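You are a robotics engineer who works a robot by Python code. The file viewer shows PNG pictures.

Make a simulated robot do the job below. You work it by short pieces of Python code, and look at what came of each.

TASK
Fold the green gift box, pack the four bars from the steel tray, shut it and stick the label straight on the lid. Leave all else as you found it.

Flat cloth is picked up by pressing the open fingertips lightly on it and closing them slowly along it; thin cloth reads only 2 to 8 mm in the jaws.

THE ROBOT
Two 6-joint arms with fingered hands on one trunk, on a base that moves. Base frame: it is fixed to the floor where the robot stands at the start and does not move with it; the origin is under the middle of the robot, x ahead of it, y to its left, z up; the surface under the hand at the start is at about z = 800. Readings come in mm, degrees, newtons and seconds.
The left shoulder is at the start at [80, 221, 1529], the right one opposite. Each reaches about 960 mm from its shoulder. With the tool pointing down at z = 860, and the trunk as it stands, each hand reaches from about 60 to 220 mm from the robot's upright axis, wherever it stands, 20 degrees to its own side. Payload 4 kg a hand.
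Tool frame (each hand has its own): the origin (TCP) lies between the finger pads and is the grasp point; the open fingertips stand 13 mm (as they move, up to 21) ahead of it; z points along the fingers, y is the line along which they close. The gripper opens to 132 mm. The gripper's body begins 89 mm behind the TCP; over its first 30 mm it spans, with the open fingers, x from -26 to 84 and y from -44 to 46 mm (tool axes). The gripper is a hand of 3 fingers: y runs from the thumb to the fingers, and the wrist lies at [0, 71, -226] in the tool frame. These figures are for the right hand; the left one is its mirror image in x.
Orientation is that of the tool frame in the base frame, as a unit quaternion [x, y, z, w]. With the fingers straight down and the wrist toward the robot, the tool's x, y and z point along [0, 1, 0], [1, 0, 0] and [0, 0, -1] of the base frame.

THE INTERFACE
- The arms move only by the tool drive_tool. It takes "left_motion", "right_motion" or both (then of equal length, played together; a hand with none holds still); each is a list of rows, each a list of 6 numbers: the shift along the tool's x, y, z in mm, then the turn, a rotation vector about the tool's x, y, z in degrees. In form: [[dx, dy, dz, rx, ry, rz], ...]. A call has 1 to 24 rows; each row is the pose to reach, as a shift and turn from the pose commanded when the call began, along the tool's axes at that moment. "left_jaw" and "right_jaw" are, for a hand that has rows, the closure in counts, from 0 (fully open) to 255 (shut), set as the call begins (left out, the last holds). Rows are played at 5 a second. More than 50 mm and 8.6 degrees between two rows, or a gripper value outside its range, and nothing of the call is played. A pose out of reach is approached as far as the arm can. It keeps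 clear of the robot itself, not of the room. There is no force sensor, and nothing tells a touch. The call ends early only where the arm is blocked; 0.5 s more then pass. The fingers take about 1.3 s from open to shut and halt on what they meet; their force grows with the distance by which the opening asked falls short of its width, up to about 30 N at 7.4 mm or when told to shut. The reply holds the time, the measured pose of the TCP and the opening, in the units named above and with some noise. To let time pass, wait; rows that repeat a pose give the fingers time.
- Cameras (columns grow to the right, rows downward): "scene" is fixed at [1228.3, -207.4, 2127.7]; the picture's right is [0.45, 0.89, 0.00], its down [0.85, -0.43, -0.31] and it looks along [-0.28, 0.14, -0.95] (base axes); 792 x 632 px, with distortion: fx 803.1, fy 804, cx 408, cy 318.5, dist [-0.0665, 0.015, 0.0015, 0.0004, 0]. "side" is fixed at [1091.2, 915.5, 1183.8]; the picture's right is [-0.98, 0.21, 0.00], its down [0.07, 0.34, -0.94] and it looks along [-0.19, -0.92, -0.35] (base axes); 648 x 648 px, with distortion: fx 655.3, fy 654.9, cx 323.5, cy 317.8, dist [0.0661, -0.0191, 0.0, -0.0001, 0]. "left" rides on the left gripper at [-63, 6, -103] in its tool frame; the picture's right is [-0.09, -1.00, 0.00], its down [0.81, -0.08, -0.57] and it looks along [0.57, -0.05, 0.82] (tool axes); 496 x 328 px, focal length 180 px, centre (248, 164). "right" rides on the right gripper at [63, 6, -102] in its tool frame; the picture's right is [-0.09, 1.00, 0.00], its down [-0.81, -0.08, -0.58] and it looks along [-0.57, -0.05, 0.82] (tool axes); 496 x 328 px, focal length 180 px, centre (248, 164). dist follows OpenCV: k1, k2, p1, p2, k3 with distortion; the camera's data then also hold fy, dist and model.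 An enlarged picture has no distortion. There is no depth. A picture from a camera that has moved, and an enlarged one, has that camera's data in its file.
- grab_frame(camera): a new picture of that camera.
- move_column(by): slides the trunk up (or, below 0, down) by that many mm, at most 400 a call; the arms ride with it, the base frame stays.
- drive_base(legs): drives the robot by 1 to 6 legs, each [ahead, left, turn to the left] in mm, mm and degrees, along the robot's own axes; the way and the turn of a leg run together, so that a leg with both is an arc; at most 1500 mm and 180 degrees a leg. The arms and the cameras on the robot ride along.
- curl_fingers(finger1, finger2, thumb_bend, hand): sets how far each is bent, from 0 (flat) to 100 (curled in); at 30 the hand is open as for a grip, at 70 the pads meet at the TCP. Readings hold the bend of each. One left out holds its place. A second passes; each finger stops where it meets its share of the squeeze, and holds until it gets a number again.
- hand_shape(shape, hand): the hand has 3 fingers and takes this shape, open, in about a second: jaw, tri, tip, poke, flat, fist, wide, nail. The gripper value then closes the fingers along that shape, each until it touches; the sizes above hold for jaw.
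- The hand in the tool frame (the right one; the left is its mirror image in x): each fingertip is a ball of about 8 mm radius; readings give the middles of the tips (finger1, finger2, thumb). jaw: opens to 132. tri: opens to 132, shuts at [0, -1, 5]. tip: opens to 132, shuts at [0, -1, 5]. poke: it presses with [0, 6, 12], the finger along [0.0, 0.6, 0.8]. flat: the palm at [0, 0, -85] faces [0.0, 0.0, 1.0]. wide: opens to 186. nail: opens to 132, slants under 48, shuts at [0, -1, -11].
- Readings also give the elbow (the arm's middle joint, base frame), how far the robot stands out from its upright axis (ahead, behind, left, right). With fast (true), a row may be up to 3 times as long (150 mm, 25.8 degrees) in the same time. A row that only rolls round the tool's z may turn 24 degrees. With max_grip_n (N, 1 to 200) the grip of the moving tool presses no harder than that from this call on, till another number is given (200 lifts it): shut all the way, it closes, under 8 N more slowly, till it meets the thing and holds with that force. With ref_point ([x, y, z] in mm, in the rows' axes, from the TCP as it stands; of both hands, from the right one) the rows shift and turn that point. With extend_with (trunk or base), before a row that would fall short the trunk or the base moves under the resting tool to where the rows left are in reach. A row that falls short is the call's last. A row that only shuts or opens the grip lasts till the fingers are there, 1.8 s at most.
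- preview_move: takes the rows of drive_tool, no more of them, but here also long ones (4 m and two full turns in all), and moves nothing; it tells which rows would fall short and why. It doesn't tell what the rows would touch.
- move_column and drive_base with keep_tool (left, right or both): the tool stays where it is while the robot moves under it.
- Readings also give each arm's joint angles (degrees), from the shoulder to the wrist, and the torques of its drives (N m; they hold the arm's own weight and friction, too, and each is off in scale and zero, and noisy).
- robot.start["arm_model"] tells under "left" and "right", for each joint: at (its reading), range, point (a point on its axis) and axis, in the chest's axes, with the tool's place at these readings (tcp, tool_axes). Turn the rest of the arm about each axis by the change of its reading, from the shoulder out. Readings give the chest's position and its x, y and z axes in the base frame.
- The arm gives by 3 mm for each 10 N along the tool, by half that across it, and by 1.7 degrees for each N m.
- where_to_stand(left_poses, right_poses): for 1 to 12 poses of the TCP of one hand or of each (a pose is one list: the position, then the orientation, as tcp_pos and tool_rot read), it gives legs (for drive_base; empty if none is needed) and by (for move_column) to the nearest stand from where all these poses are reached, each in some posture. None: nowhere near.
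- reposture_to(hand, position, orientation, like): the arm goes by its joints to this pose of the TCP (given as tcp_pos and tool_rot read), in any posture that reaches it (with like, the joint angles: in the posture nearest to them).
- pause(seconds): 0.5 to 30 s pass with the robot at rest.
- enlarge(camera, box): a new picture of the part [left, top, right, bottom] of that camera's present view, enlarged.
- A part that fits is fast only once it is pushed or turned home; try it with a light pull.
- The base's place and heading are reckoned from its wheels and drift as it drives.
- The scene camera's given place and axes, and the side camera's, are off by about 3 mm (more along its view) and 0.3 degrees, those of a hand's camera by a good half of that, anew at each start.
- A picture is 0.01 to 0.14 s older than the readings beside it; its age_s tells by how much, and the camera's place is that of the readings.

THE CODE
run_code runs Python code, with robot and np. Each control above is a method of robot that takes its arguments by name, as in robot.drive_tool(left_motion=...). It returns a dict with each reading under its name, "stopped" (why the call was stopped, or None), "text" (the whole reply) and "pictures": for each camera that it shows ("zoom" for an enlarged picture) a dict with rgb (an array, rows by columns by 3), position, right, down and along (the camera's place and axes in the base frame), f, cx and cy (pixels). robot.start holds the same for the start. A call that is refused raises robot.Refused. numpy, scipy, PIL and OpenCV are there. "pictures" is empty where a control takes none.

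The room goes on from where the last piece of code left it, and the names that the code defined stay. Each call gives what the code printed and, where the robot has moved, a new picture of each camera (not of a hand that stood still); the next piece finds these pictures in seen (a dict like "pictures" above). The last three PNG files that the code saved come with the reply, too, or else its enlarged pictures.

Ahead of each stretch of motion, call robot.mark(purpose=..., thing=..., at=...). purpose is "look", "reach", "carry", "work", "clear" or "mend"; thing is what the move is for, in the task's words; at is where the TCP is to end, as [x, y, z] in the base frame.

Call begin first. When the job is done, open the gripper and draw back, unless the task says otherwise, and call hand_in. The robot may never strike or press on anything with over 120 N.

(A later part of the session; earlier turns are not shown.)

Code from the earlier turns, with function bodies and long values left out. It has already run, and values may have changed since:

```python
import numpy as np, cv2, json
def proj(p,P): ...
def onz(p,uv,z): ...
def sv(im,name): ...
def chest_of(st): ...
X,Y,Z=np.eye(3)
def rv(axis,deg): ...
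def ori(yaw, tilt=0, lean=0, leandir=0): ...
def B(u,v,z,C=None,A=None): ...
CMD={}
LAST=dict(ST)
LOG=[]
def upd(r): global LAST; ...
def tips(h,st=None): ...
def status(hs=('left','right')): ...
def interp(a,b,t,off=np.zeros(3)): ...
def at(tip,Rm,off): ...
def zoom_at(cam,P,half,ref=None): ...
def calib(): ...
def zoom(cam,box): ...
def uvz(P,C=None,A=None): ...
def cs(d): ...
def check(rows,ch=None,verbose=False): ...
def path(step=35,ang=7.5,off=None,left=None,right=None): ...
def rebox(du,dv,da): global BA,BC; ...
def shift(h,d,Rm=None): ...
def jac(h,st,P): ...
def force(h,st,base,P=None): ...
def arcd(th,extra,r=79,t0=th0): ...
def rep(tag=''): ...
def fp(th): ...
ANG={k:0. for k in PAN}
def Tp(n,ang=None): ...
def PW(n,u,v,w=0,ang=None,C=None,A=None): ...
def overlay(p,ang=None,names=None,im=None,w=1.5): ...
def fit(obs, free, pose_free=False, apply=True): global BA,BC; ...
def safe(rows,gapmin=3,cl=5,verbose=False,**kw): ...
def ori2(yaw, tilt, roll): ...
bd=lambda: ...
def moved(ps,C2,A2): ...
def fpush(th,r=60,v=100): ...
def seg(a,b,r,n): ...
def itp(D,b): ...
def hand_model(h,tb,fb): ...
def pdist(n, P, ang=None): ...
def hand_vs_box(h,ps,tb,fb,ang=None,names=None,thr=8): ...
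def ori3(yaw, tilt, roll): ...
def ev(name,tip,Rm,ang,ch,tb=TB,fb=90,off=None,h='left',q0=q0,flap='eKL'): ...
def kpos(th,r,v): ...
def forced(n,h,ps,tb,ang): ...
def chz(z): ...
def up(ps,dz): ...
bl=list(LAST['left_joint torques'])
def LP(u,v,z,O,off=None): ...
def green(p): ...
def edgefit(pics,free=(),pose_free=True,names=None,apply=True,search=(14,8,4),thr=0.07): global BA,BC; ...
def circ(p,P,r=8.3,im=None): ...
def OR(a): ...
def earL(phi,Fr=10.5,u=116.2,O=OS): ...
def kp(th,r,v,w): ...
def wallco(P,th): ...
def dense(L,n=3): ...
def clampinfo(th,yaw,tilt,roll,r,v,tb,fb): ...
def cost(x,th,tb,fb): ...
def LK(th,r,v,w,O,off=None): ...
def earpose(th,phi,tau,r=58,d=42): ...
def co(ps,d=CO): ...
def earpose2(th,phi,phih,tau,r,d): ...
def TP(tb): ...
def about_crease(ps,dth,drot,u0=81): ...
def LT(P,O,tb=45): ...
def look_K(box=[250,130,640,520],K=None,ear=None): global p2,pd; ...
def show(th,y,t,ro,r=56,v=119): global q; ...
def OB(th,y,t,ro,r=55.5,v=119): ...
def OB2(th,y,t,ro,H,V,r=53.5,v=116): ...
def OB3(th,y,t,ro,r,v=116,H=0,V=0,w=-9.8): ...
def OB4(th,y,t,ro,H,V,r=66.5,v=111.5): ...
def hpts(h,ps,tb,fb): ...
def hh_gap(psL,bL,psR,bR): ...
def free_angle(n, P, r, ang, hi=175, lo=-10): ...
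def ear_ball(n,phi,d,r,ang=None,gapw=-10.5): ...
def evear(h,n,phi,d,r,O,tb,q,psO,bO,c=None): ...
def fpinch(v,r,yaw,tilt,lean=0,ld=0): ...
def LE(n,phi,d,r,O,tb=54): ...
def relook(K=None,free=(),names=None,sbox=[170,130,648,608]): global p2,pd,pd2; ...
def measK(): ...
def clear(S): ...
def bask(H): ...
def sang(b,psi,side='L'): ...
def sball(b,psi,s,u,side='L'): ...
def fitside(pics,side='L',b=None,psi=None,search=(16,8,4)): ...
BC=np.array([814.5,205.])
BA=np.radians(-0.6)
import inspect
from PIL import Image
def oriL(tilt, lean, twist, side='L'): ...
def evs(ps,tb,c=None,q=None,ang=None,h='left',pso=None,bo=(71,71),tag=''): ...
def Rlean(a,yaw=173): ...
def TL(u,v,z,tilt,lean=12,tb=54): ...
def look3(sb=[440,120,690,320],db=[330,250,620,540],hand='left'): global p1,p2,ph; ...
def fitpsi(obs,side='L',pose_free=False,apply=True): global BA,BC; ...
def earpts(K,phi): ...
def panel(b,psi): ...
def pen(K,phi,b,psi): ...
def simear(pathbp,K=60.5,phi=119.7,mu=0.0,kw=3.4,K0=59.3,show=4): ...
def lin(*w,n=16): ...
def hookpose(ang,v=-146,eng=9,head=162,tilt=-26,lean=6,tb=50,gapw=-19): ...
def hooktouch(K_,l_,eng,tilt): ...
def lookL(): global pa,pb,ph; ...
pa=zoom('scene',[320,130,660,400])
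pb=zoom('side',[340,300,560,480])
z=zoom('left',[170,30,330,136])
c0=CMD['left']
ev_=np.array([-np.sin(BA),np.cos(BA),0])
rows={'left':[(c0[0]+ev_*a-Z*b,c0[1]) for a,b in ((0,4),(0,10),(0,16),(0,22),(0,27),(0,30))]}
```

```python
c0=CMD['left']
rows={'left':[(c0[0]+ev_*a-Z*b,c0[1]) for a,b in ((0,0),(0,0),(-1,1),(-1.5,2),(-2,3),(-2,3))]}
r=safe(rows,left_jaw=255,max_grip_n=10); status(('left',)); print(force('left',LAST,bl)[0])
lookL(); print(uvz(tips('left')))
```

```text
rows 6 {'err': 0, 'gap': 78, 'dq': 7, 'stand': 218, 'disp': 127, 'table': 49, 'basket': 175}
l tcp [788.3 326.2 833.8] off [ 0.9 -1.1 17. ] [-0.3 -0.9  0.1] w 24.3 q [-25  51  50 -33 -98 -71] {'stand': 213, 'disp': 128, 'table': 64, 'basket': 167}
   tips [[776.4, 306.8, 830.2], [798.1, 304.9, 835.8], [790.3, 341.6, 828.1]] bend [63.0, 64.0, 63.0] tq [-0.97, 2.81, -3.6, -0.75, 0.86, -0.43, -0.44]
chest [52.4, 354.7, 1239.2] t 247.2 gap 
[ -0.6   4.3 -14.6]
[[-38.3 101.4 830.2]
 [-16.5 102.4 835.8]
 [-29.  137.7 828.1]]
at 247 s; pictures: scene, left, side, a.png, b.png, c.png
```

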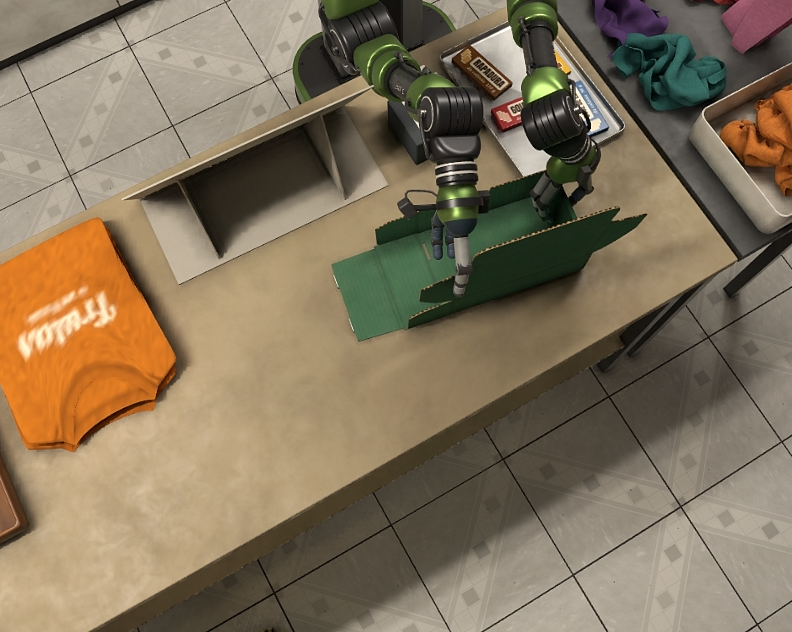

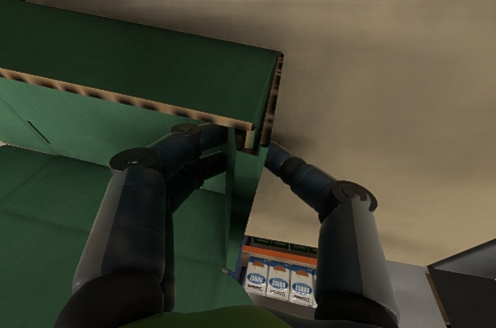

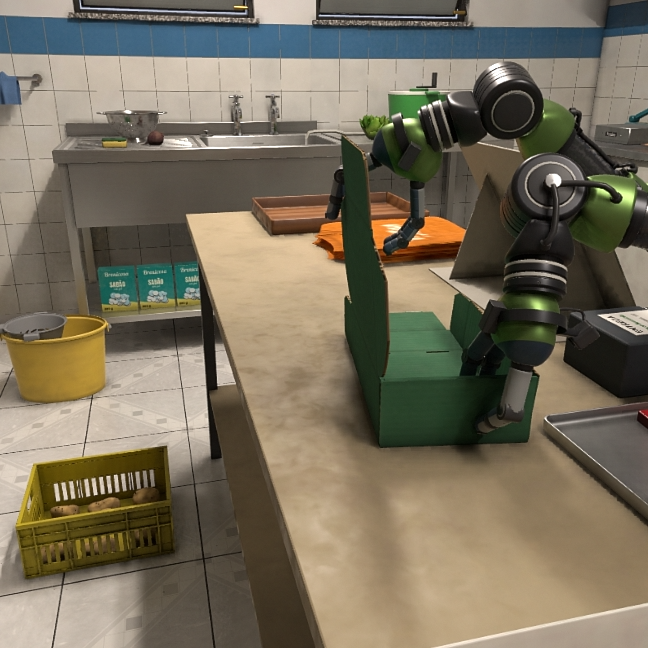

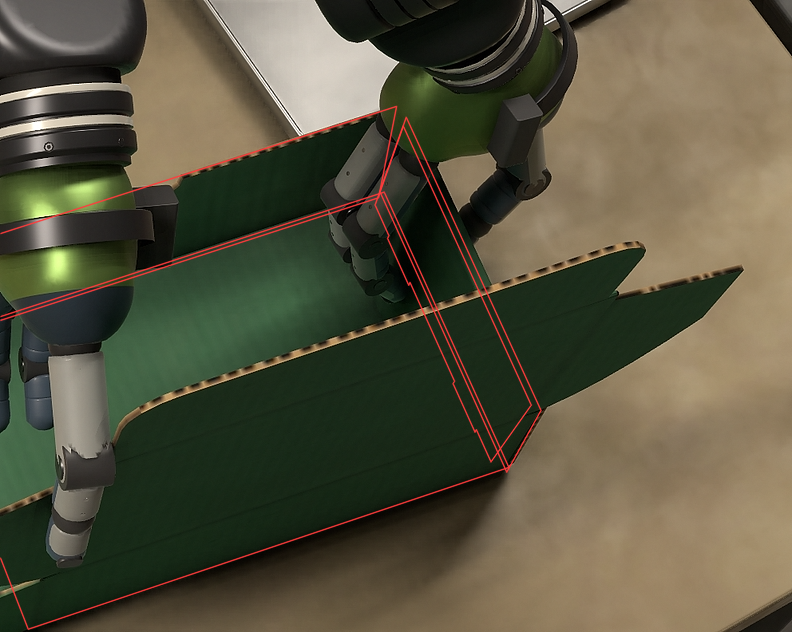

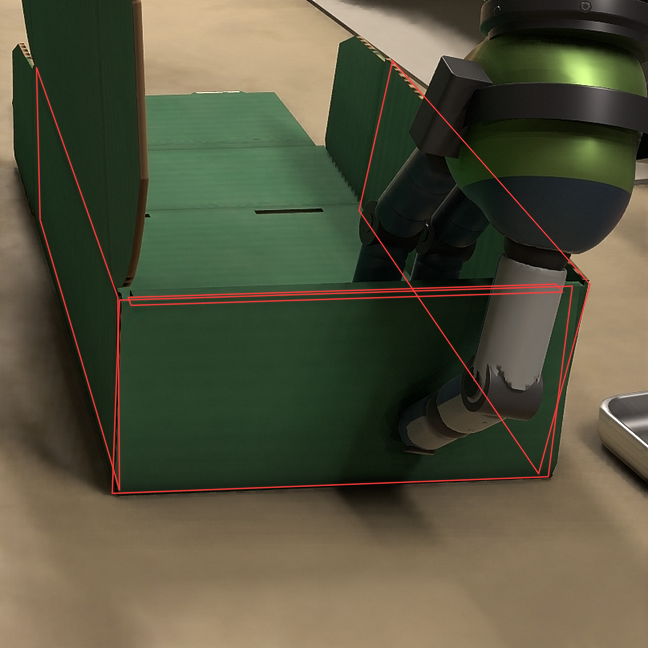

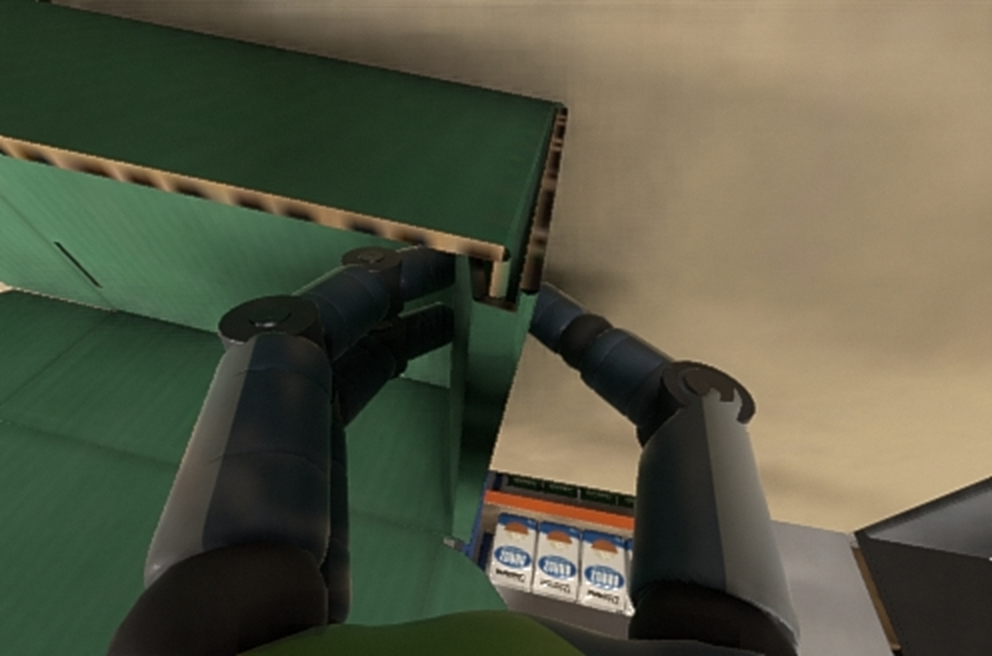

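```python
c0=CMD['left']
rows={'left':[(c0[0]+ev_*a-Z*b,c0[1]) for a,b in ((0,-2),(0.5,-5),(1,-8),(2,-10),(3,-10),(3,-10),(3,-10),(3,-10))]}
r=safe(rows,left_jaw=255,max_grip_n=200); status(('left',)); print(force('left',LAST,bl)[0]); print(r['text'][-400:])
lookL(); print(uvz(tips('left')))
```

```text
rows 8 {'err': 0, 'gap': 74, 'dq': 3, 'stand': 217, 'disp': 127, 'table': 51, 'basket': 169}
l tcp [785.9 329.8 830.8] off [-1.9 -0.5  4. ] [ 0.  -0.2  0. ] w 17.7 q [-25  51  51 -33 -99 -72] {'stand': 216, 'disp': 129, 'table': 62, 'basket': 163}
   tips [[773.6, 318.7, 826.9], [796.3, 317.4, 832.9], [786.4, 338.0, 829.0]] bend [70.0, 69.0, 66.0] tq [-1.01, 13.62, -3.88, 4.0, 0.32, 0.15, -0.29]
chest [54.7, 355.6, 1239.9] t 248.9 gap 
[-1.2  3.3 -1. ]
 torques: [-0.11, 28.6, 1.72, 4.19, -0.27, 1.15, 0.08]
right_elbow: [399.4, 137.0, 976.4]
left joints allow a turn about the tool's z of: [100.0, -40.0]
trunk travel left (down, up): [-491.0, 349.0]
robot x, y, heading: [49.9, 358.2, 0.1]
stands out: [857.0, 290.0, 315.0, 347.0]
chest position: [54.7, 355.6, 1239.9]
chest axes: [[1.0, 0.004, -0.0036], [-0.004, 1.0, 0.0006], [0.0036, -0.0006, 1.0]]
[[-42.5 112.8 826.9]
 [-19.9 114.5 832.9]
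 [-32.4 133.6 829. ]]
at 249 s; pictures: scene, left, side, a.png, b.png, c.png
```

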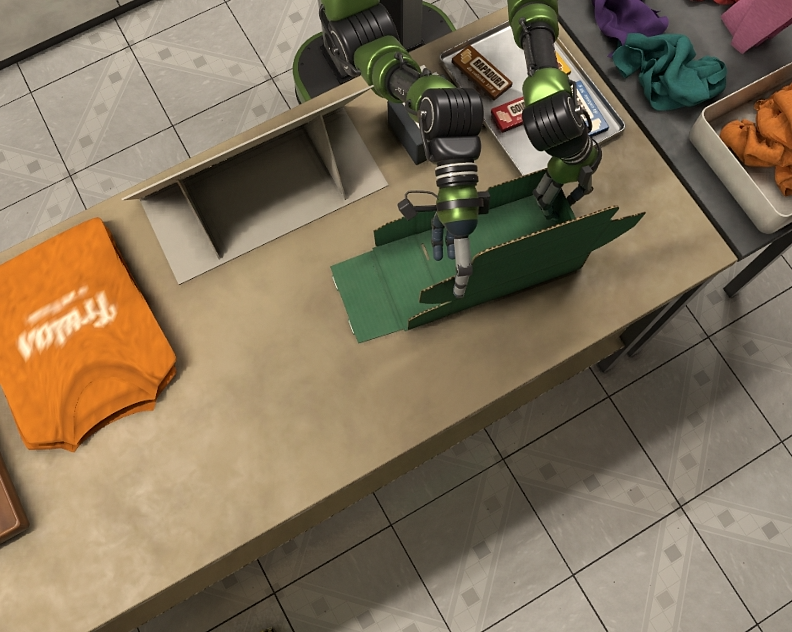

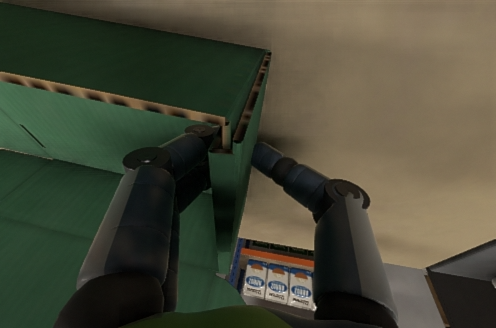

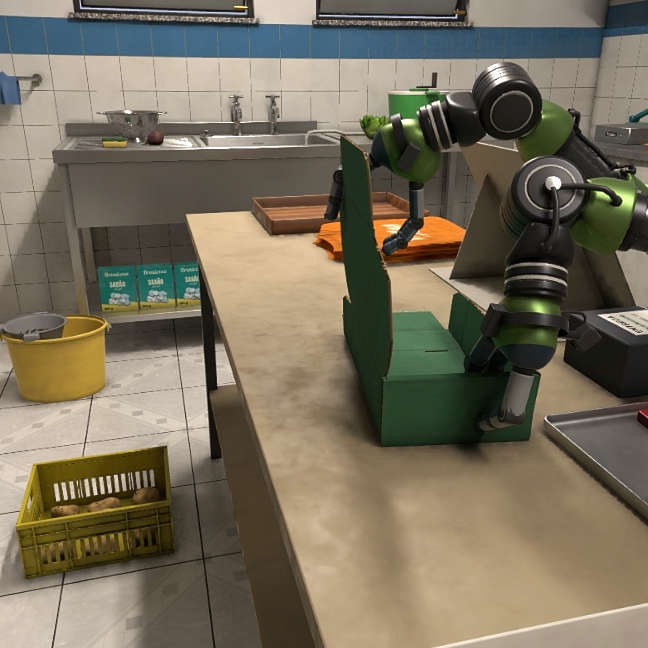

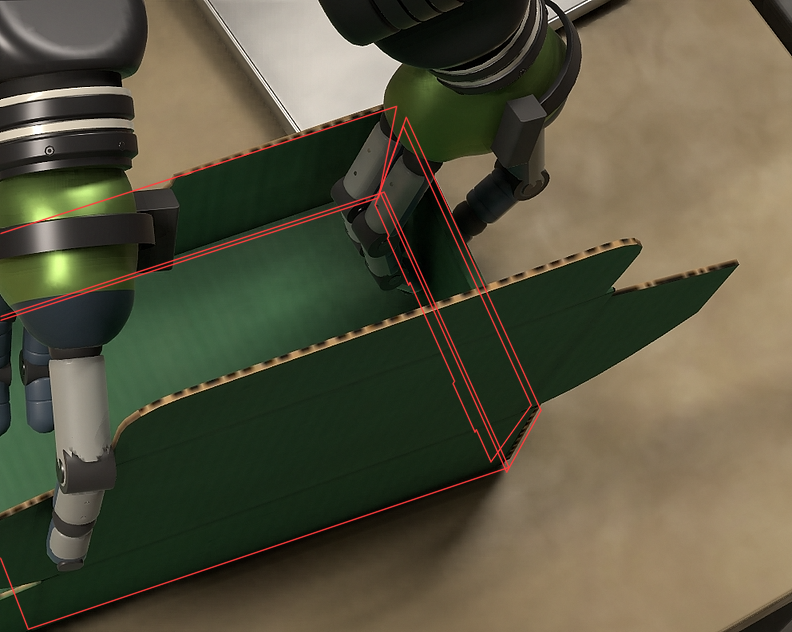

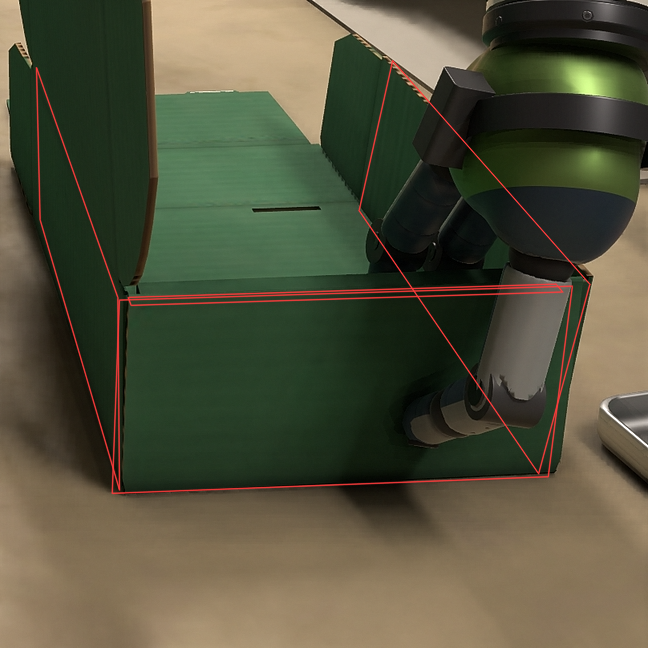

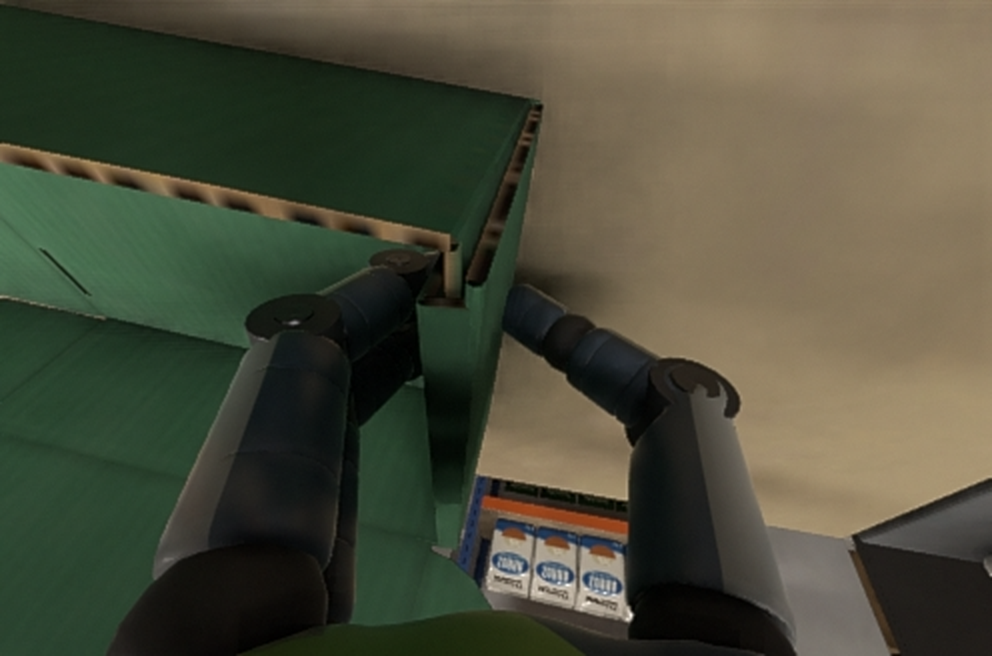

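```python
z=zoom('right',[285,205,375,265]); sv(z['rgb'],'a.png')
z2=zoom('left',[185,105,275,165]); sv(z2['rgb'],'b.png')
z3=zoom('side',[365,345,475,455]); sv(z3['rgb'],'c.png')
```

```text
at 249 s; pictures: a.png, b.png, c.png
```

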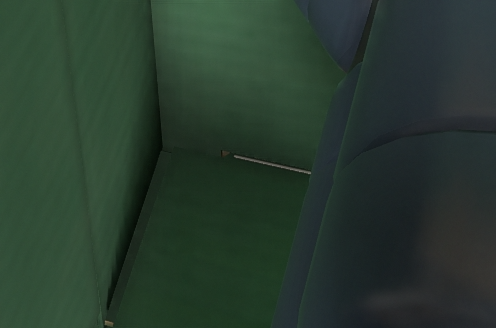

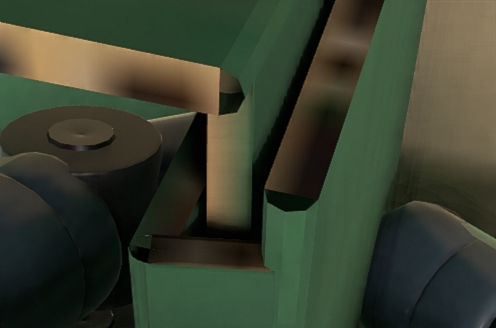

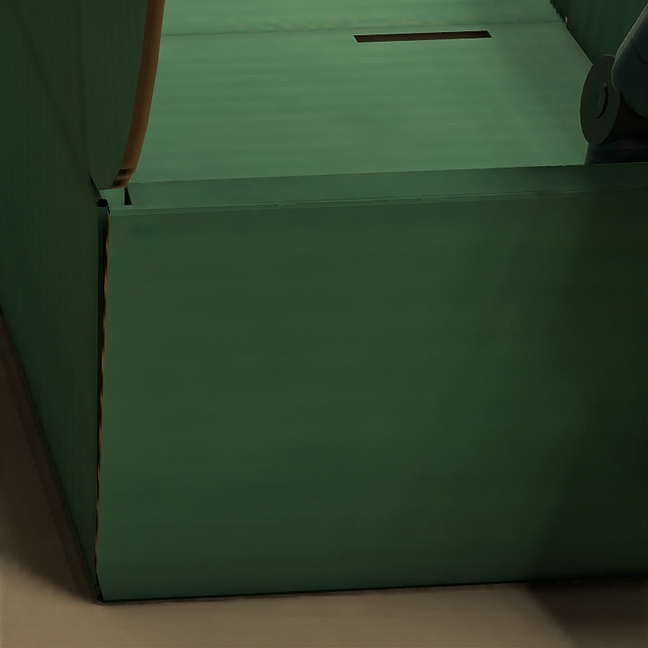

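```python
pa=zoom('scene',[320,130,660,400]); pb=zoom('side',[340,300,560,480])
edgefit([pa,pb],names=['iR','oR'],search=(20,10,6,4))
ph=robot.grab_frame(camera='left')['pictures']['left']
obs=[(ph,np.array([478,284.])/2,'oL',-82.5,207,0),(ph,np.array([535,102.])/2,'oL',-82.5,128,0),(z3,np.array([105,207.]),'oL',82.5,207,-1.5),(z3,np.array([100,600.]),'oL',82.5,128,-1.5),
     (ph,np.array([449,240.])/2,'F',-160,124.5,0)]
fit(obs,['oL','F'],apply=False); fit(obs,['oL','F'],pose_free=True,apply=False)
print(uvz(tips('left')))
sv(overlay(pa,names=['iR','oR','iL','oL','F','base','K']),'a.png')
zl=zoom('left',[150,30,350,162]); sv(overlay(zl,names=['oL','F','sL','eFL']),'b.png')
```

```text
{} [-1.4 -2.4  0.7] med 0.41 {'iR': 68, 'oR': 32}
box [799.7 198.9] -6.752734153496059
{'oL': np.float64(89.3), 'F': np.float64(84.9)} [] res [-1.3 -0.1 -0.3 -0.9  0.4  2.7 -1.6  0.7 -1.8 -0. ]
{'oL': np.float64(89.6), 'F': np.float64(85.0)} [-3.2 -0.2 -1.3] res [-0.6 -0.2  1.2 -0.9  0.1  1.3 -1.8 -0.6 -0.5 -0. ]
[[-40.  115.9 826.9]
 [-17.3 117.3 832.9]
 [-29.6 136.6 829. ]]
at 249 s; pictures: a.png, b.png
```

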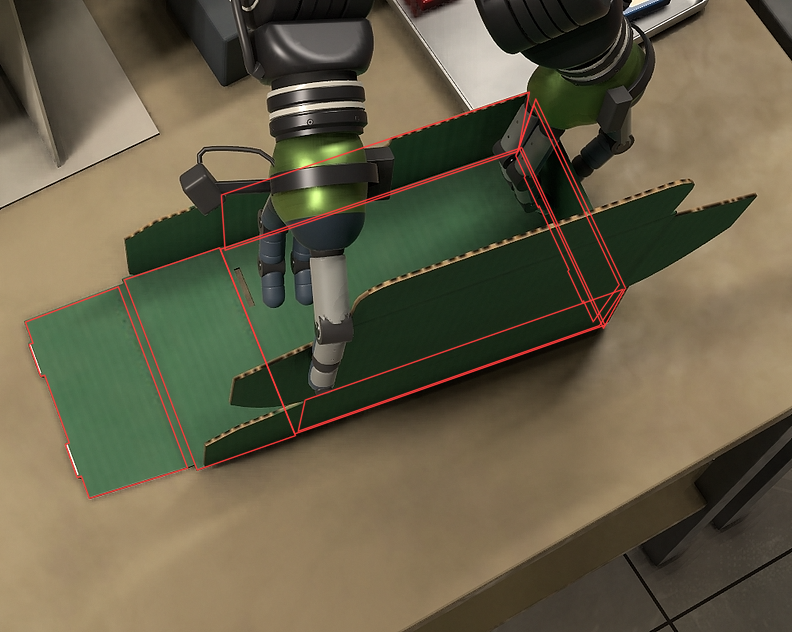

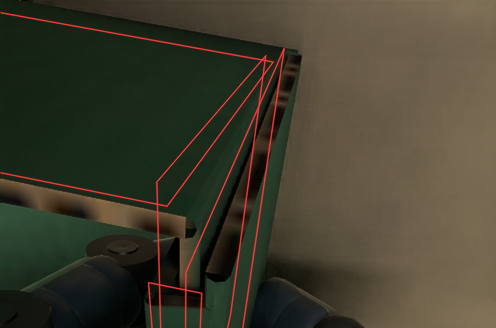

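```python
print([ (i,[l for l in r['text'].split('\n') if 'click' in l.lower() or 'heard' in l.lower() or 'sound' in l.lower()]) for i,r in enumerate(LOG[-6:])]); print(LOG[-1]['text'])
c0=CMD['left']; ev_=np.array([-np.sin(BA),np.cos(BA),0]); eu_=np.array([np.cos(BA),np.sin(BA),0])
def Lrot(a): return rv(eu_,a)@c0[1]
print(c0[1][:,1],Lrot(3)[:,1])
rows={'left':[(c0[0]-Z*b,Lrot(a)) for a,b in ((1,5),(2,10),(3,15),(3,18),(3,18))]}
robot.mark(purpose='work',thing='left inner wall of the gift box, pressed down into its slots',at=rows['left'][-1][0].tolist())
r=safe(rows); status(('left',)); print(force('left',LAST,bl)[0]); print(r['text'][:200])
def tabs():
    z=zoom('right',[285,205,375,265]); sv(z['rgb'],'a.png')
    z2=zoom('left',[185,105,275,165]); sv(z2['rgb'],'b.png')
    z3=zoom('side',[365,345,475,455]); sv(z3['rgb'],'c.png')
tabs()
```

```text
[(0, []), (1, []), (2, []), (3, []), (4, []), (5, [])]
clock: 248.9
left_tcp_pos: [785.9, 329.8, 830.8]
left_tool_rot: [0.989, -0.043, 0.11, 0.092]
left_width: 17.7
left_shape: jaw
left_bend: [70.0, 69.0, 66.0]
left_fingertips: [[-12.1, 11.5, 3.3], [11.4, 11.4, 2.5], [-0.5, -8.4, 0.3]]
left_joint angles: [-24.8, 50.7, 0.0, 50.7, -32.8, -99.0, -71.7]
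left_joint torques: [-1.01, 13.62, -3.88, 4.0, 0.32, 0.15, -0.29]
left_elbow: [417.6, 445.6, 1031.4]
right_tcp_pos: [856.1, 66.2, 988.2]
right_tool_rot: [-0.582, 0.772, -0.234, 0.101]
right_width: 71.8
right_shape: jaw
right_bend: [48.0, 48.0, 48.0]
right_fingertips: [[12.5, 44.0, 5.3], [-11.1, 43.7, 5.3], [0.5, -45.9, 4.5]]
right_joint angles: [0.0, 39.7, 0.0, 87.8, -21.9, -61.4, -168.6]
right_joint torques: [-0.11, 28.6, 1.72, 4.19, -0.27, 1.15, 0.08]
right_elbow: [399.4, 137.0, 976.4]
left joints allow a turn about the tool's z of: [100.0, -40.0]
trunk travel left (down, up): [-491.0, 349.0]
robot x, y, heading: [49.9, 358.2, 0.1]
stands out: [857.0, 290.0, 315.0, 347.0]
chest position: [54.7, 355.6, 1239.9]
chest axes: [[1.0, 0.004, -0.0036], [-0.004, 1.0, 0.0006], [0.0036, -0.0006, 1.0]]
[-0.1 -1.   0.2] [-0.1 -1.   0.1]
rows 5 {'err': 0, 'gap': 76, 'dq': 3, 'stand': 212, 'disp': 124, 'table': 39, 'basket': 170}
l tcp [786.  330.  828.3] off [-1.8 -0.3 19.5] [-0.2 -0.9 -0.1] w 18.6 q [-26  52  47 -36 -98 -70] {'stand': 206, 'disp': 124, 'table': 57, 'basket': 172}
   tips [[773.1, 319.4, 824.9], [796.4, 317.5, 830.0], [786.9, 338.1, 829.0]] bend [69.0, 69.0, 66.0] tq [-2.19, 0.51, -3.88, -2.36, 2.46, 0.1, -0.44]
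chest [49.5, 355.9, 1240.0] t 250.2 gap 
[  0.9  -0.8 -20.8]
clock: 250.2
left_tcp_pos: [786.0, 330.0, 828.3]
left_tool_rot: [0.99, -0.047, 0.118, 0.068]
left_width: 18.6
left_shape: jaw
left_bend: [69.0, 69.0, 66.0]
left_fingertips: [[-12.5, 11.4, 1.9], [11.4,
at 250 s; pictures: scene, left, side, a.png, b.png, c.png
```

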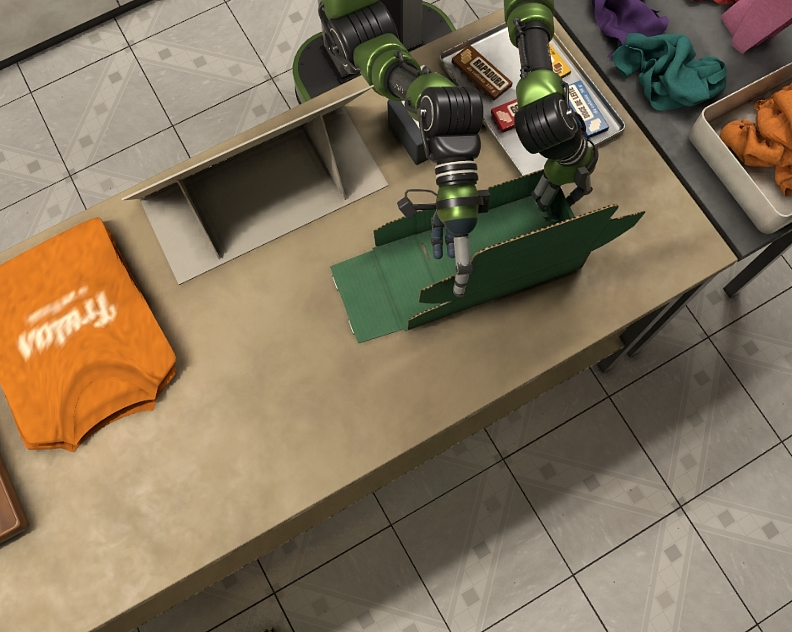

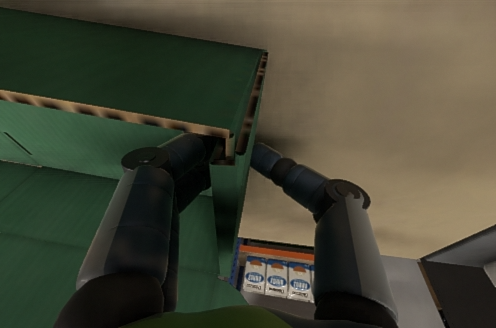

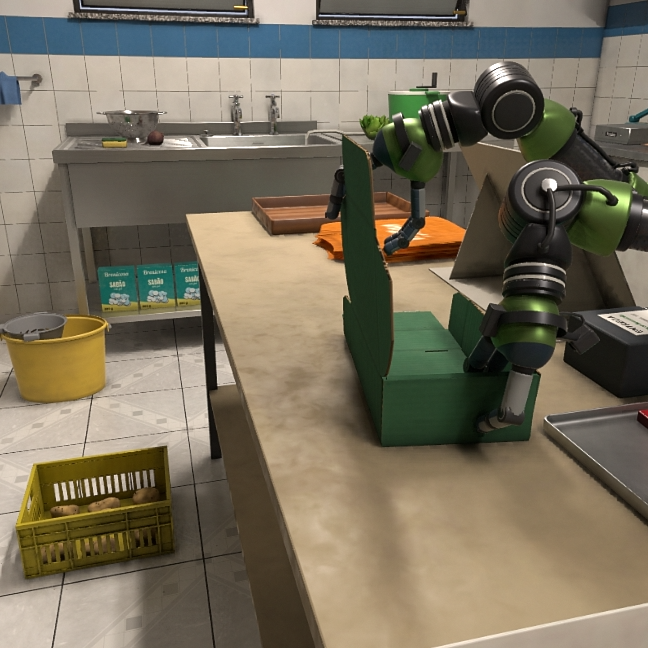

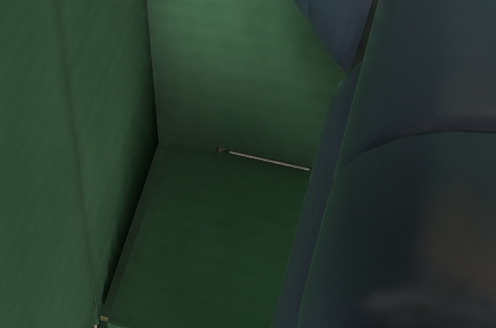

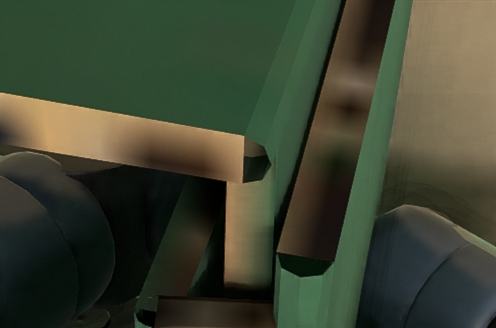

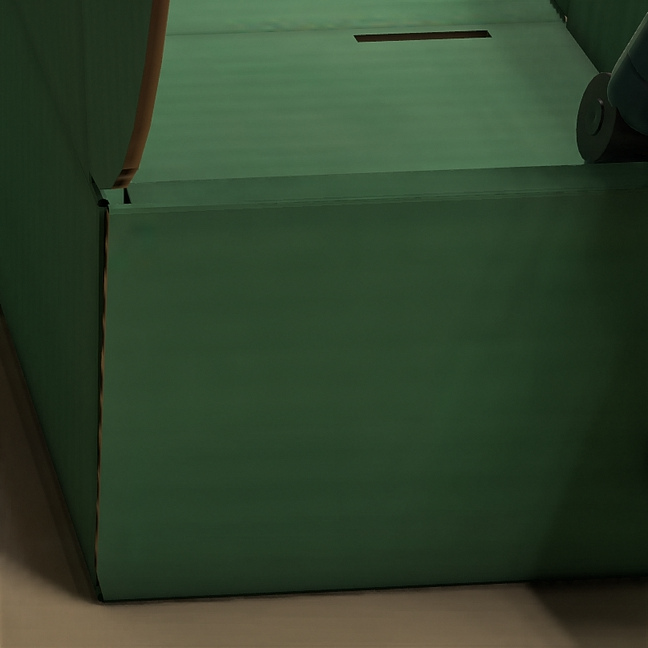

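```python
z=zoom('right',[315,222,345,242]); sv(z['rgb'],'a.png')
im=np.asarray(z['rgb']).astype(np.uint8).copy()
def pl(p,im,P,c=(255,60,60)):
    cv2.polylines(im,[np.round(proj(p,P)*8).astype(np.int32)],True,c,1,cv2.LINE_AA,3)
pl(z,im,[B(26.5,119.3,802.5),B(60,119.3,802.5),B(60,124,802.5),B(26.5,124,802.5)]); sv(im,'b.png')
print(z['position'],uvz(z['position']),z['f'])
z2=zoom_at('scene',B(-43,-285,802),16); sv(z2['rgb'],'c.png'); print(z2['f'])
```

```text
[ 785.1   33.8 1082.1] [   4.9 -165.7 1082.1] 2888.7
12085.5
at 250 s; pictures: a.png, b.png, c.png
```

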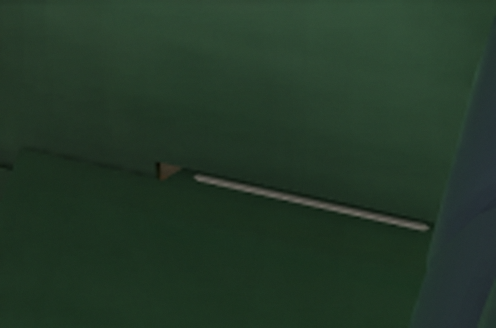

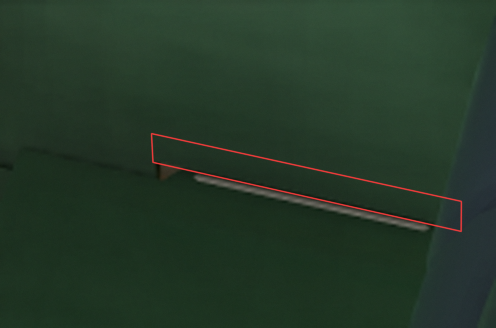

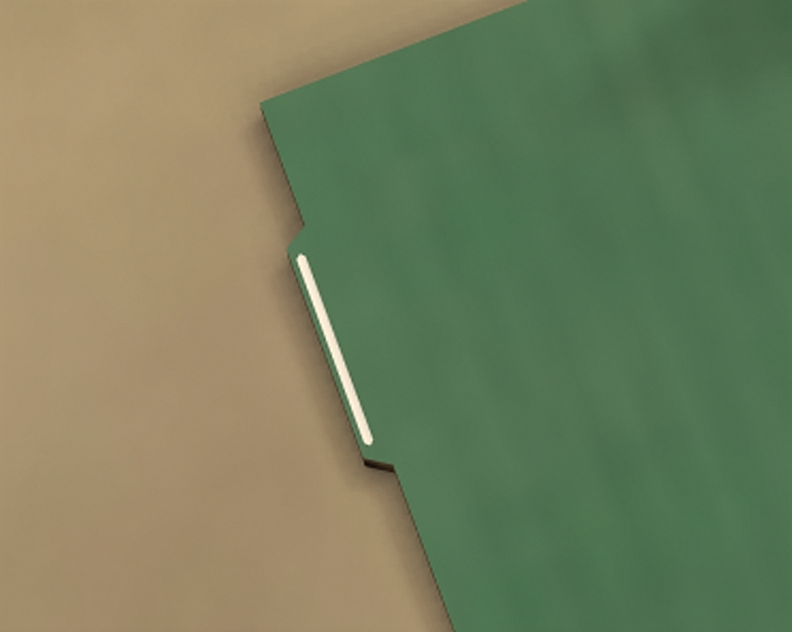

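```python
zl=zoom('left',[195,125,270,175]); sv(np.asarray(Image.fromarray(zl['rgb']).resize((992,656),Image.LANCZOS)),'a.png'); print(uvz(zl['position']),zl['f'])
for nm,(u,v) in dict(o=('oL',(-82.5,207)),).items(): pass
for s_ in (90,65):
    an={**ANG,'oL':90,'sL':s_,'iL':180-s_,'F':85}
    print(s_,[ (proj(zl,PW(n,u,v,w,an))[0]*2).round() .tolist() for n,u,v,w in (('oL',-82.5,207,0),('sL',-78.5,207,0),('sL',-78.5,213.3,0),('F',-160,124.5,0))])
zs=zoom('side',[372,365,402,395]); sv(zs['rgb'],'b.png')
for s_ in (90,65):
    an={**ANG,'oL':90,'sL':s_,'iL':180-s_,'F':85}
    print(s_,[ (proj(zs,PW(n,u,v,w,an))[0]).round() .tolist() for n,u,v,w in (('oL',82.5,207,0),('sL',78.5,207,0),('sL',78.5,213.3,0),('K',160,124.5,0))])
zr=zoom('right',[295,255,355,295]); sv(zr['rgb'],'c.png')
```

```text
[-114.8  132.3  911.7] 1184.4
90 [[554.0, 344.0], [544.0, 482.0], [241.0, 428.0], [377.0, 81.0]]
65 [[554.0, 344.0], [544.0, 482.0], [233.0, 530.0], [377.0, 81.0]]
90 [[256.0, 348.0], [315.0, 345.0], [298.0, 304.0], [221.0, 326.0]]
65 [[256.0, 348.0], [315.0, 345.0], [301.0, 272.0], [221.0, 326.0]]
at 250 s; pictures: a.png, b.png, c.png
```

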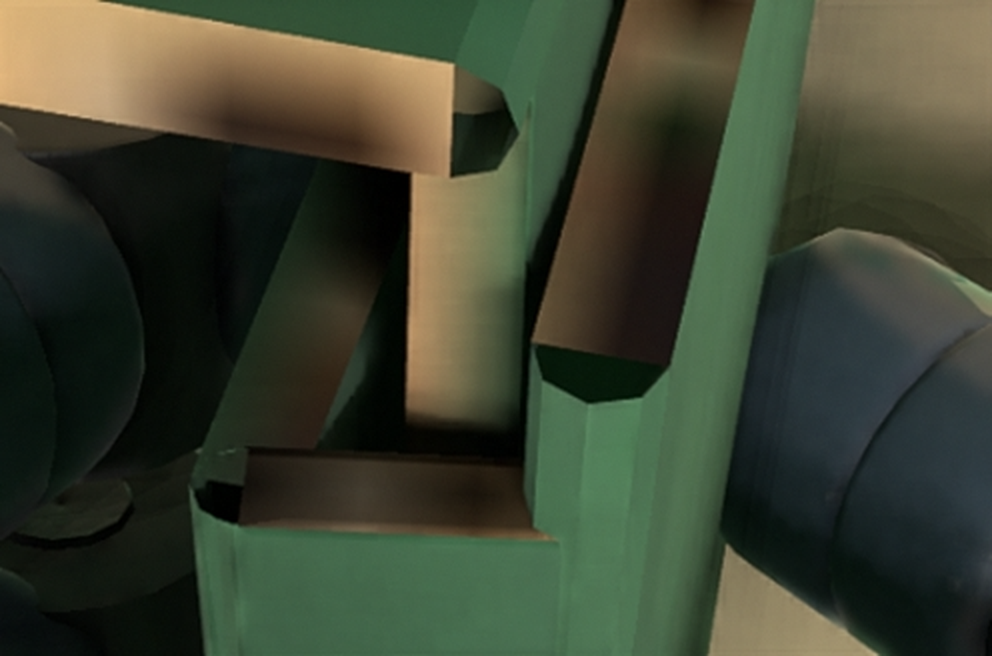

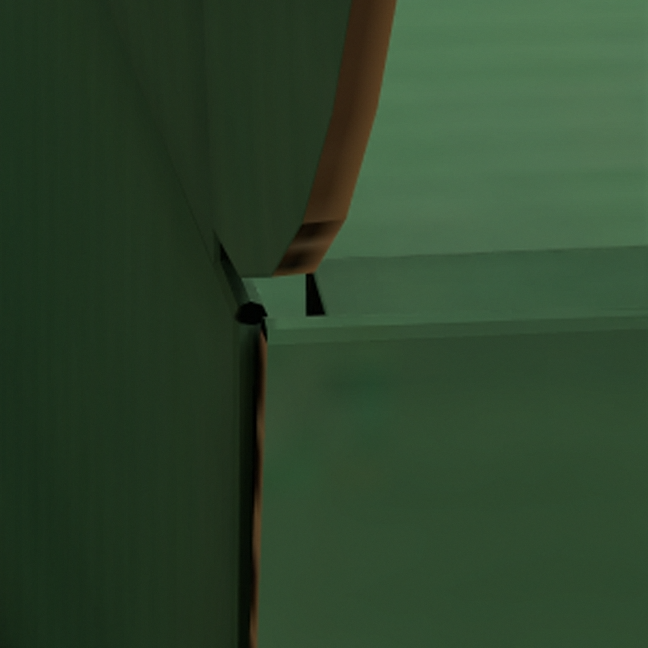

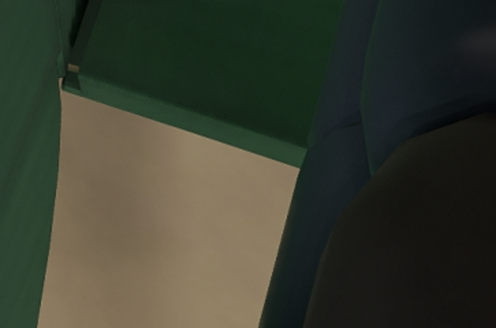

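```python
ps_=zoom('scene',[430,0,740,247]); sv(ps_['rgb'],'a.png')
BCs,BAs=BC.copy(),BA
Pl=uvz(CMD['left'][0]); Ol=rv(Z,-np.degrees(BA))@CMD['left'][1]; print(Pl)
ANG.update(sang(90,180)); ANG.update(F=86,K=87,lid=-3,dL=1,dR=0,tuck=-1,eFL=90,eKL=90,eKR=0,eFR=0)
BC=np.array([818,440.]); BA=0.
psL=(B(Pl[0],Pl[1],829),Ol); evs(psL,69,pso=(np.array([700,200,1000.]),ori(60,40)),tag='L')
def evr(n,phi,O,tb,d=58,r=35,c=None,q=None):
    c=c or chest_of(LAST); ps=at(ear_ball(n,phi,d,r),O,TP(tb)); H=hpts('right',ps,tb,tb); fa=free_angle(n,*H['thumb'],ANG)
    return evs(ps,tb,h='right',c=c,q=q,pso=psL,bo=(69,69),ang={**ANG,n:fa},tag=f'{n} {phi} fa{fa:.0f}')
q=np.array([0,30,0,90,0,-60,-60.])
for hd_,tl in ((45,48),(70,50)):
    print(hd_,tl)
    for phi in (0,45,90,120,145): q=evr('eFR',phi,ori(hd_,tl),51,q=q)
for hd_,tl in ((60,52),(85,52)):
    print(hd_,tl)
    for phi in (0,45,90,120,145): q=evr('eKR',phi,ori(hd_,tl),54,q=q)
BC,BA=BCs.copy(),BAs
```

```text
[-27.3 129.1 808.8]
L e0.0 [ -5  42  66 -35 -98 -87] [ 740  525 1057] [415, 252, 59, 31] gap 251 255 
45 48
eFR 0 fa0 e0.0 [  -6   29   91    6 -115  -37] [ 655  189 1072] [58, 33, 48, 318] gap 200 208 {'thumb/eFR': 1}
eFR 45 fa45 e0.0 [  -6   36   80    5 -110  -37] [ 699  199 1076] [56, 36, 76, 309] gap 190 201 {'thumb/eFR': 0}
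eFR 90 fa90 e0.0 [  -9   41   72    5 -106  -34] [ 724  237 1077] [75, 52, 98, 273] gap 151 165 {'thumb/eFR': 1}
eFR 120 fa120 e0.0 [ -12   41   71    4 -106  -31] [ 721  267 1077] [91, 55, 100, 244] gap 125 135 {'thumb/eFR': 0}
eFR 145 fa176 e0.0 [ -15   40   73    4 -106  -29] [ 707  289 1076] [102, 49, 94, 222] gap 111 112 {'thumb/F': -5, 'thumb/eFR': -5}
70 50
eFR 0 fa0 e0.0 [  -2   33   84   10 -113  -63] [ 687  159 1069] [36, 31, 65, 318] gap 200 205 {'thumb/eFR': 1}
eFR 45 fa45 e0.0 [  -3   41   71   10 -108  -64] [ 731  169 1072] [34, 51, 96, 315] gap 192 194 {'thumb/eFR': 0}
eFR 90 fa90 e0.0 [  -6   46   62    9 -103  -61] [ 756  207 1074] [55, 75, 98, 286] gap 162 157 {'thumb/eFR': 1}
eFR 120 fa120 e0.0 [  -9   46   62    9 -103  -58] [ 753  237 1074] [72, 77, 98, 257] gap 136 127 {'thumb/eFR': 0}
eFR 145 fa145 e0.0 [ -11   44   65    9 -104  -56] [ 740  259 1073] [85, 67, 97, 233] gap 117 106 {'thumb/eFR': 0}
60 52
eKR 0 fa8 e18.1 [ -2  70  12  10 -73 -58] [ 826  161 1061] [48, 208, 87, 358] gap 230 246 {'thumb/eKR': 0, 'fing/dR': -10}
eKR 45 fa45 e0.0 [ -2  58  37  10 -89 -57] [ 809  167 1064] [29, 142, 89, 346] gap 218 219 {'thumb/eKR': 1, 'fing/dR': -5}
eKR 90 fa90 e0.0 [ -6  51  50  10 -94 -53] [ 784  205 1065] [51, 106, 90, 305] gap 180 175 {'thumb/eKR': 1}
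eKR 120 fa120 e0.0 [ -8  53  46   9 -92 -50] [ 787  235 1065] [69, 115, 90, 276] gap 154 148 {'thumb/eKR': 0}
eKR 145 fa145 e0.0 [-10  58  36   9 -87 -50] [ 800  257 1064] [82, 146, 89, 259] gap 137 134 {'thumb/eKR': 0, 'fing/lid': 3}
85 52
eKR 0 fa2 e48.0 [ -1  70  12  10 -72 -81] [ 828  149 1067] [46, 200, 94, 361] gap 231 236 {'thumb/eKR': 1, 'fing/eKR': 3, 'fing/dR': -8}
eKR 45 fa45 e18.9 [ -1  70  12  11 -78 -84] [ 828  154 1067] [47, 186, 92, 345] gap 217 212 {'thumb/eKR': 1}
eKR 90 fa90 e4.3 [ -4  70  12  12 -80 -82] [ 825  190 1066] [63, 178, 91, 307] gap 183 169 {'thumb/eKR': 1}
eKR 120 fa120 e7.9 [ -7  70  12  12 -79 -79] [ 822  220 1066] [78, 177, 91, 280] gap 159 140 {'thumb/eKR': 0}
eKR 145 fa145 e18.7 [ -8  70  12  11 -76 -77] [ 820  241 1066] [89, 182, 92, 265] gap 145 125 {'thumb/eKR': 0, 'body/dR': 6}
at 250 s; pictures: a.png
```

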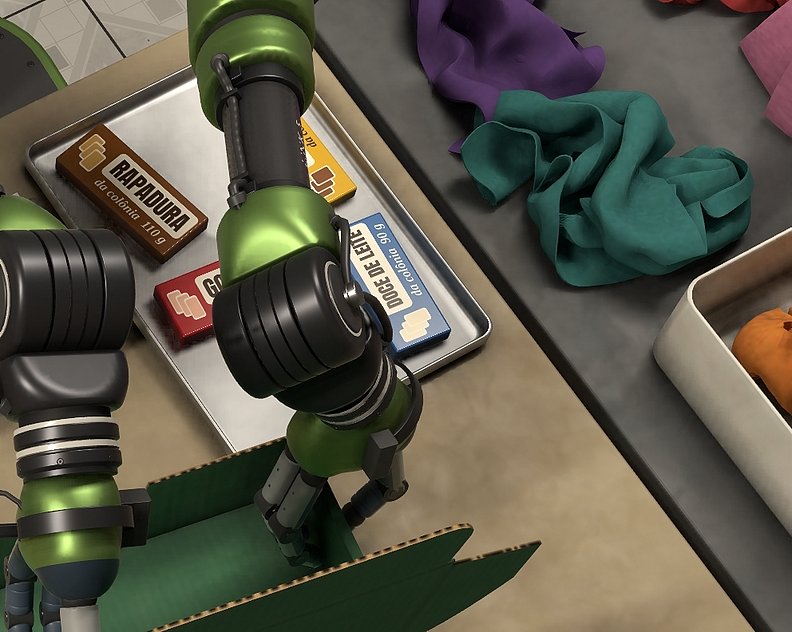

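```python
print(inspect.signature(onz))
for uv in ((492,330),(484,350),(420,380),(238,452),(133,322),(24,160)): print(uv,onz(ps_,np.array(uv,float),822))
BC=np.array([818,440.]); BA=0.
q=np.array(LAST['right_joint angles'],float)
for phi in (0,25,45,90,120,145): q=evr('eKR',phi,ori(172,-24),54,d=63,r=47,q=q)
BC,BA=BCs.copy(),BAs
```

```text
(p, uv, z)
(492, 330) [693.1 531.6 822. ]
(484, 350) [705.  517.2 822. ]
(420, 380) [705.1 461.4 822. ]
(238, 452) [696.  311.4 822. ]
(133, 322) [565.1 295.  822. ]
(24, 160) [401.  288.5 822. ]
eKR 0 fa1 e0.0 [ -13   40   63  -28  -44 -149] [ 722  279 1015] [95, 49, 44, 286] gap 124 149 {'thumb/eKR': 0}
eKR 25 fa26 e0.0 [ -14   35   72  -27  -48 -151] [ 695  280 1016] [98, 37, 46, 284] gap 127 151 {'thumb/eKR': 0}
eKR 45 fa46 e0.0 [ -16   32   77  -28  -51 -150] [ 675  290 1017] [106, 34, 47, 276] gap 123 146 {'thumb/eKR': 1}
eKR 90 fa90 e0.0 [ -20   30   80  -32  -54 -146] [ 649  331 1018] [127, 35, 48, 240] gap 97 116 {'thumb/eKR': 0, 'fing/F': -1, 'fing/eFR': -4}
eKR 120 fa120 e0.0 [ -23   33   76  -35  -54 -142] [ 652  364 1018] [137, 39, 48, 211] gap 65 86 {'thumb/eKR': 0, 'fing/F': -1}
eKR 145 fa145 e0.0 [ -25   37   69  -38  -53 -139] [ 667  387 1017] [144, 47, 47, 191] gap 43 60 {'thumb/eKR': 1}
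at 250 s; pictures: none, as the robot has not moved
```

```python
BC=np.array([818,440.]); BA=0.
q=np.array(LAST['right_joint angles'],float)
for phi in (0,25,45,90,105,120,145): q=evr('eKR',phi,ori(174,-19),60,d=62,r=45,q=q)
OR=ori(174,-19)
Rend=at(B(100,-218,885),OR,TP(60))
print(hand_vs_box('right',Rend,60,60,ANG,thr=20))
Lend=(B(Pl[0],Pl[1],CMD['left'][0][2]+18),rv(np.array([1,0,0.]),-3)@Ol)
BC,BA=BCs.copy(),BAs
cL,cR=CMD['left'],CMD['right']
L1=(cL[0]+Z*17,rv(eu_,-3)@cL[1]); Lend=(np.array([*Lend[0][:2],L1[0][2]]),Lend[1])
R1=(cR[0]+[12,-3,16],cR[1])
n=12; ts=[(1-np.cos(np.pi*(i+1)/n))/2*0.6+0.4*(i+1)/n for i in range(n)]
rowsL=[interp(cL,L1,.5),L1]+[interp(L1,Lend,t) for t in ts]
R2=(np.array([868,90,1003.]),ori(164,-25,5,-90)); R3=(np.array([874,165,965.]),ori(170,-21,2,-90))
rowsR=[interp(cR,R1,.5),R1,R1,R1,R1,interp(R1,R2,.3),R2]+[interp(R2,R3,t) for t in (.3,.65,1)]+[interp(R3,Rend,t) for t in (.3,.6,.85,1)]
for a,b in zip(rowsL,rowsR):
    t=(a[0][1]-L1[0][1])/(Lend[0][1]-L1[0][1]); BA=BAs*(1-t); BC=a[0][:2]-np.array([[np.cos(BA),-np.sin(BA)],[np.sin(BA),np.cos(BA)]])@Pl[:2]
    print(a[0].round(),b[0].round(),hand_vs_box('right',b,54,54,ANG,thr=20))
BC,BA=BCs.copy(),BAs
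check({'left':rowsL,'right':rowsR})
```

```text
eKR 0 fa0 e0.0 [ -12   45   57  -22  -46 -155] [ 746  271 1032] [89, 69, 53, 302] gap 128 155 {'thumb/eKR': 1, 'thumb/dR': 4}
eKR 25 fa25 e0.0 [ -13   39   67  -21  -51 -156] [ 719  272 1033] [92, 47, 55, 300] gap 127 154 {'thumb/eKR': 0}
eKR 45 fa45 e0.0 [ -14   36   72  -22  -54 -156] [ 699  281 1034] [99, 39, 56, 291] gap 121 147 {'thumb/eKR': 0}
eKR 90 fa90 e0.0 [ -19   34   76  -25  -57 -152] [ 674  322 1035] [119, 39, 57, 256] gap 91 114 {'thumb/eKR': 1}
eKR 105 fa106 e0.0 [ -20   35   75  -27  -57 -150] [ 673  339 1036] [125, 41, 57, 242] gap 77 98 {'thumb/eKR': 1}
eKR 120 fa122 e0.0 [ -22   37   72  -28  -57 -148] [ 677  355 1035] [131, 44, 57, 229] gap 61 82 {'thumb/eKR': 1}
eKR 145 fa148 e0.0 [ -23   41   65  -31  -54 -145] [ 692  377 1035] [139, 55, 56, 210] gap 36 56 {'thumb/eKR': 0}
{'fing/eKR': 20, 'body/dR': 16}
[788. 330. 817.] [861.  64. 994.] {'thumb/lid': 3, 'thumb/tuck': 1, 'thumb/dR': -3}
[788. 330. 826.] [ 867.   63. 1002.] {'thumb/lid': 8, 'thumb/tuck': 2, 'thumb/dR': 4}
[788. 341. 826.] [ 867.   63. 1002.] {'thumb/lid': 18, 'thumb/tuck': 12, 'thumb/dR': 4}
[788. 356. 826.] [ 867.   63. 1002.] {'thumb/dR': 5}
[788. 375. 826.] [ 867.   63. 1002.] {'thumb/dR': 6}
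[789. 398. 826.] [ 867.   71. 1003.] {'thumb/dR': 8}
[789. 423. 826.] [ 868.   90. 1003.] {'thumb/dR': 12}
[789. 450. 826.] [870. 112. 992.] {'thumb/dR': 15}
[790. 476. 826.] [872. 139. 978.] {'thumb/dR': 14}
[790. 501. 826.] [874. 165. 965.] {'thumb/dR': 14}
[790. 524. 826.] [880. 183. 940.] {'thumb/dR': 16}
[790. 544. 826.] [885. 201. 914.] {'thumb/dR': 19}
[791. 559. 826.] [890. 216. 893.] {'thumb/dR': 19, 'body/dR': 17}
[791. 569. 826.] [893. 225. 880.] {'body/dR': 16}
rows 14 {'err': 0, 'gap': 82, 'dq': 4, 'stand': 19, 'disp': 55, 'table': 49, 'basket': 26}
at 250 s; pictures: none, as the robot has not moved
```

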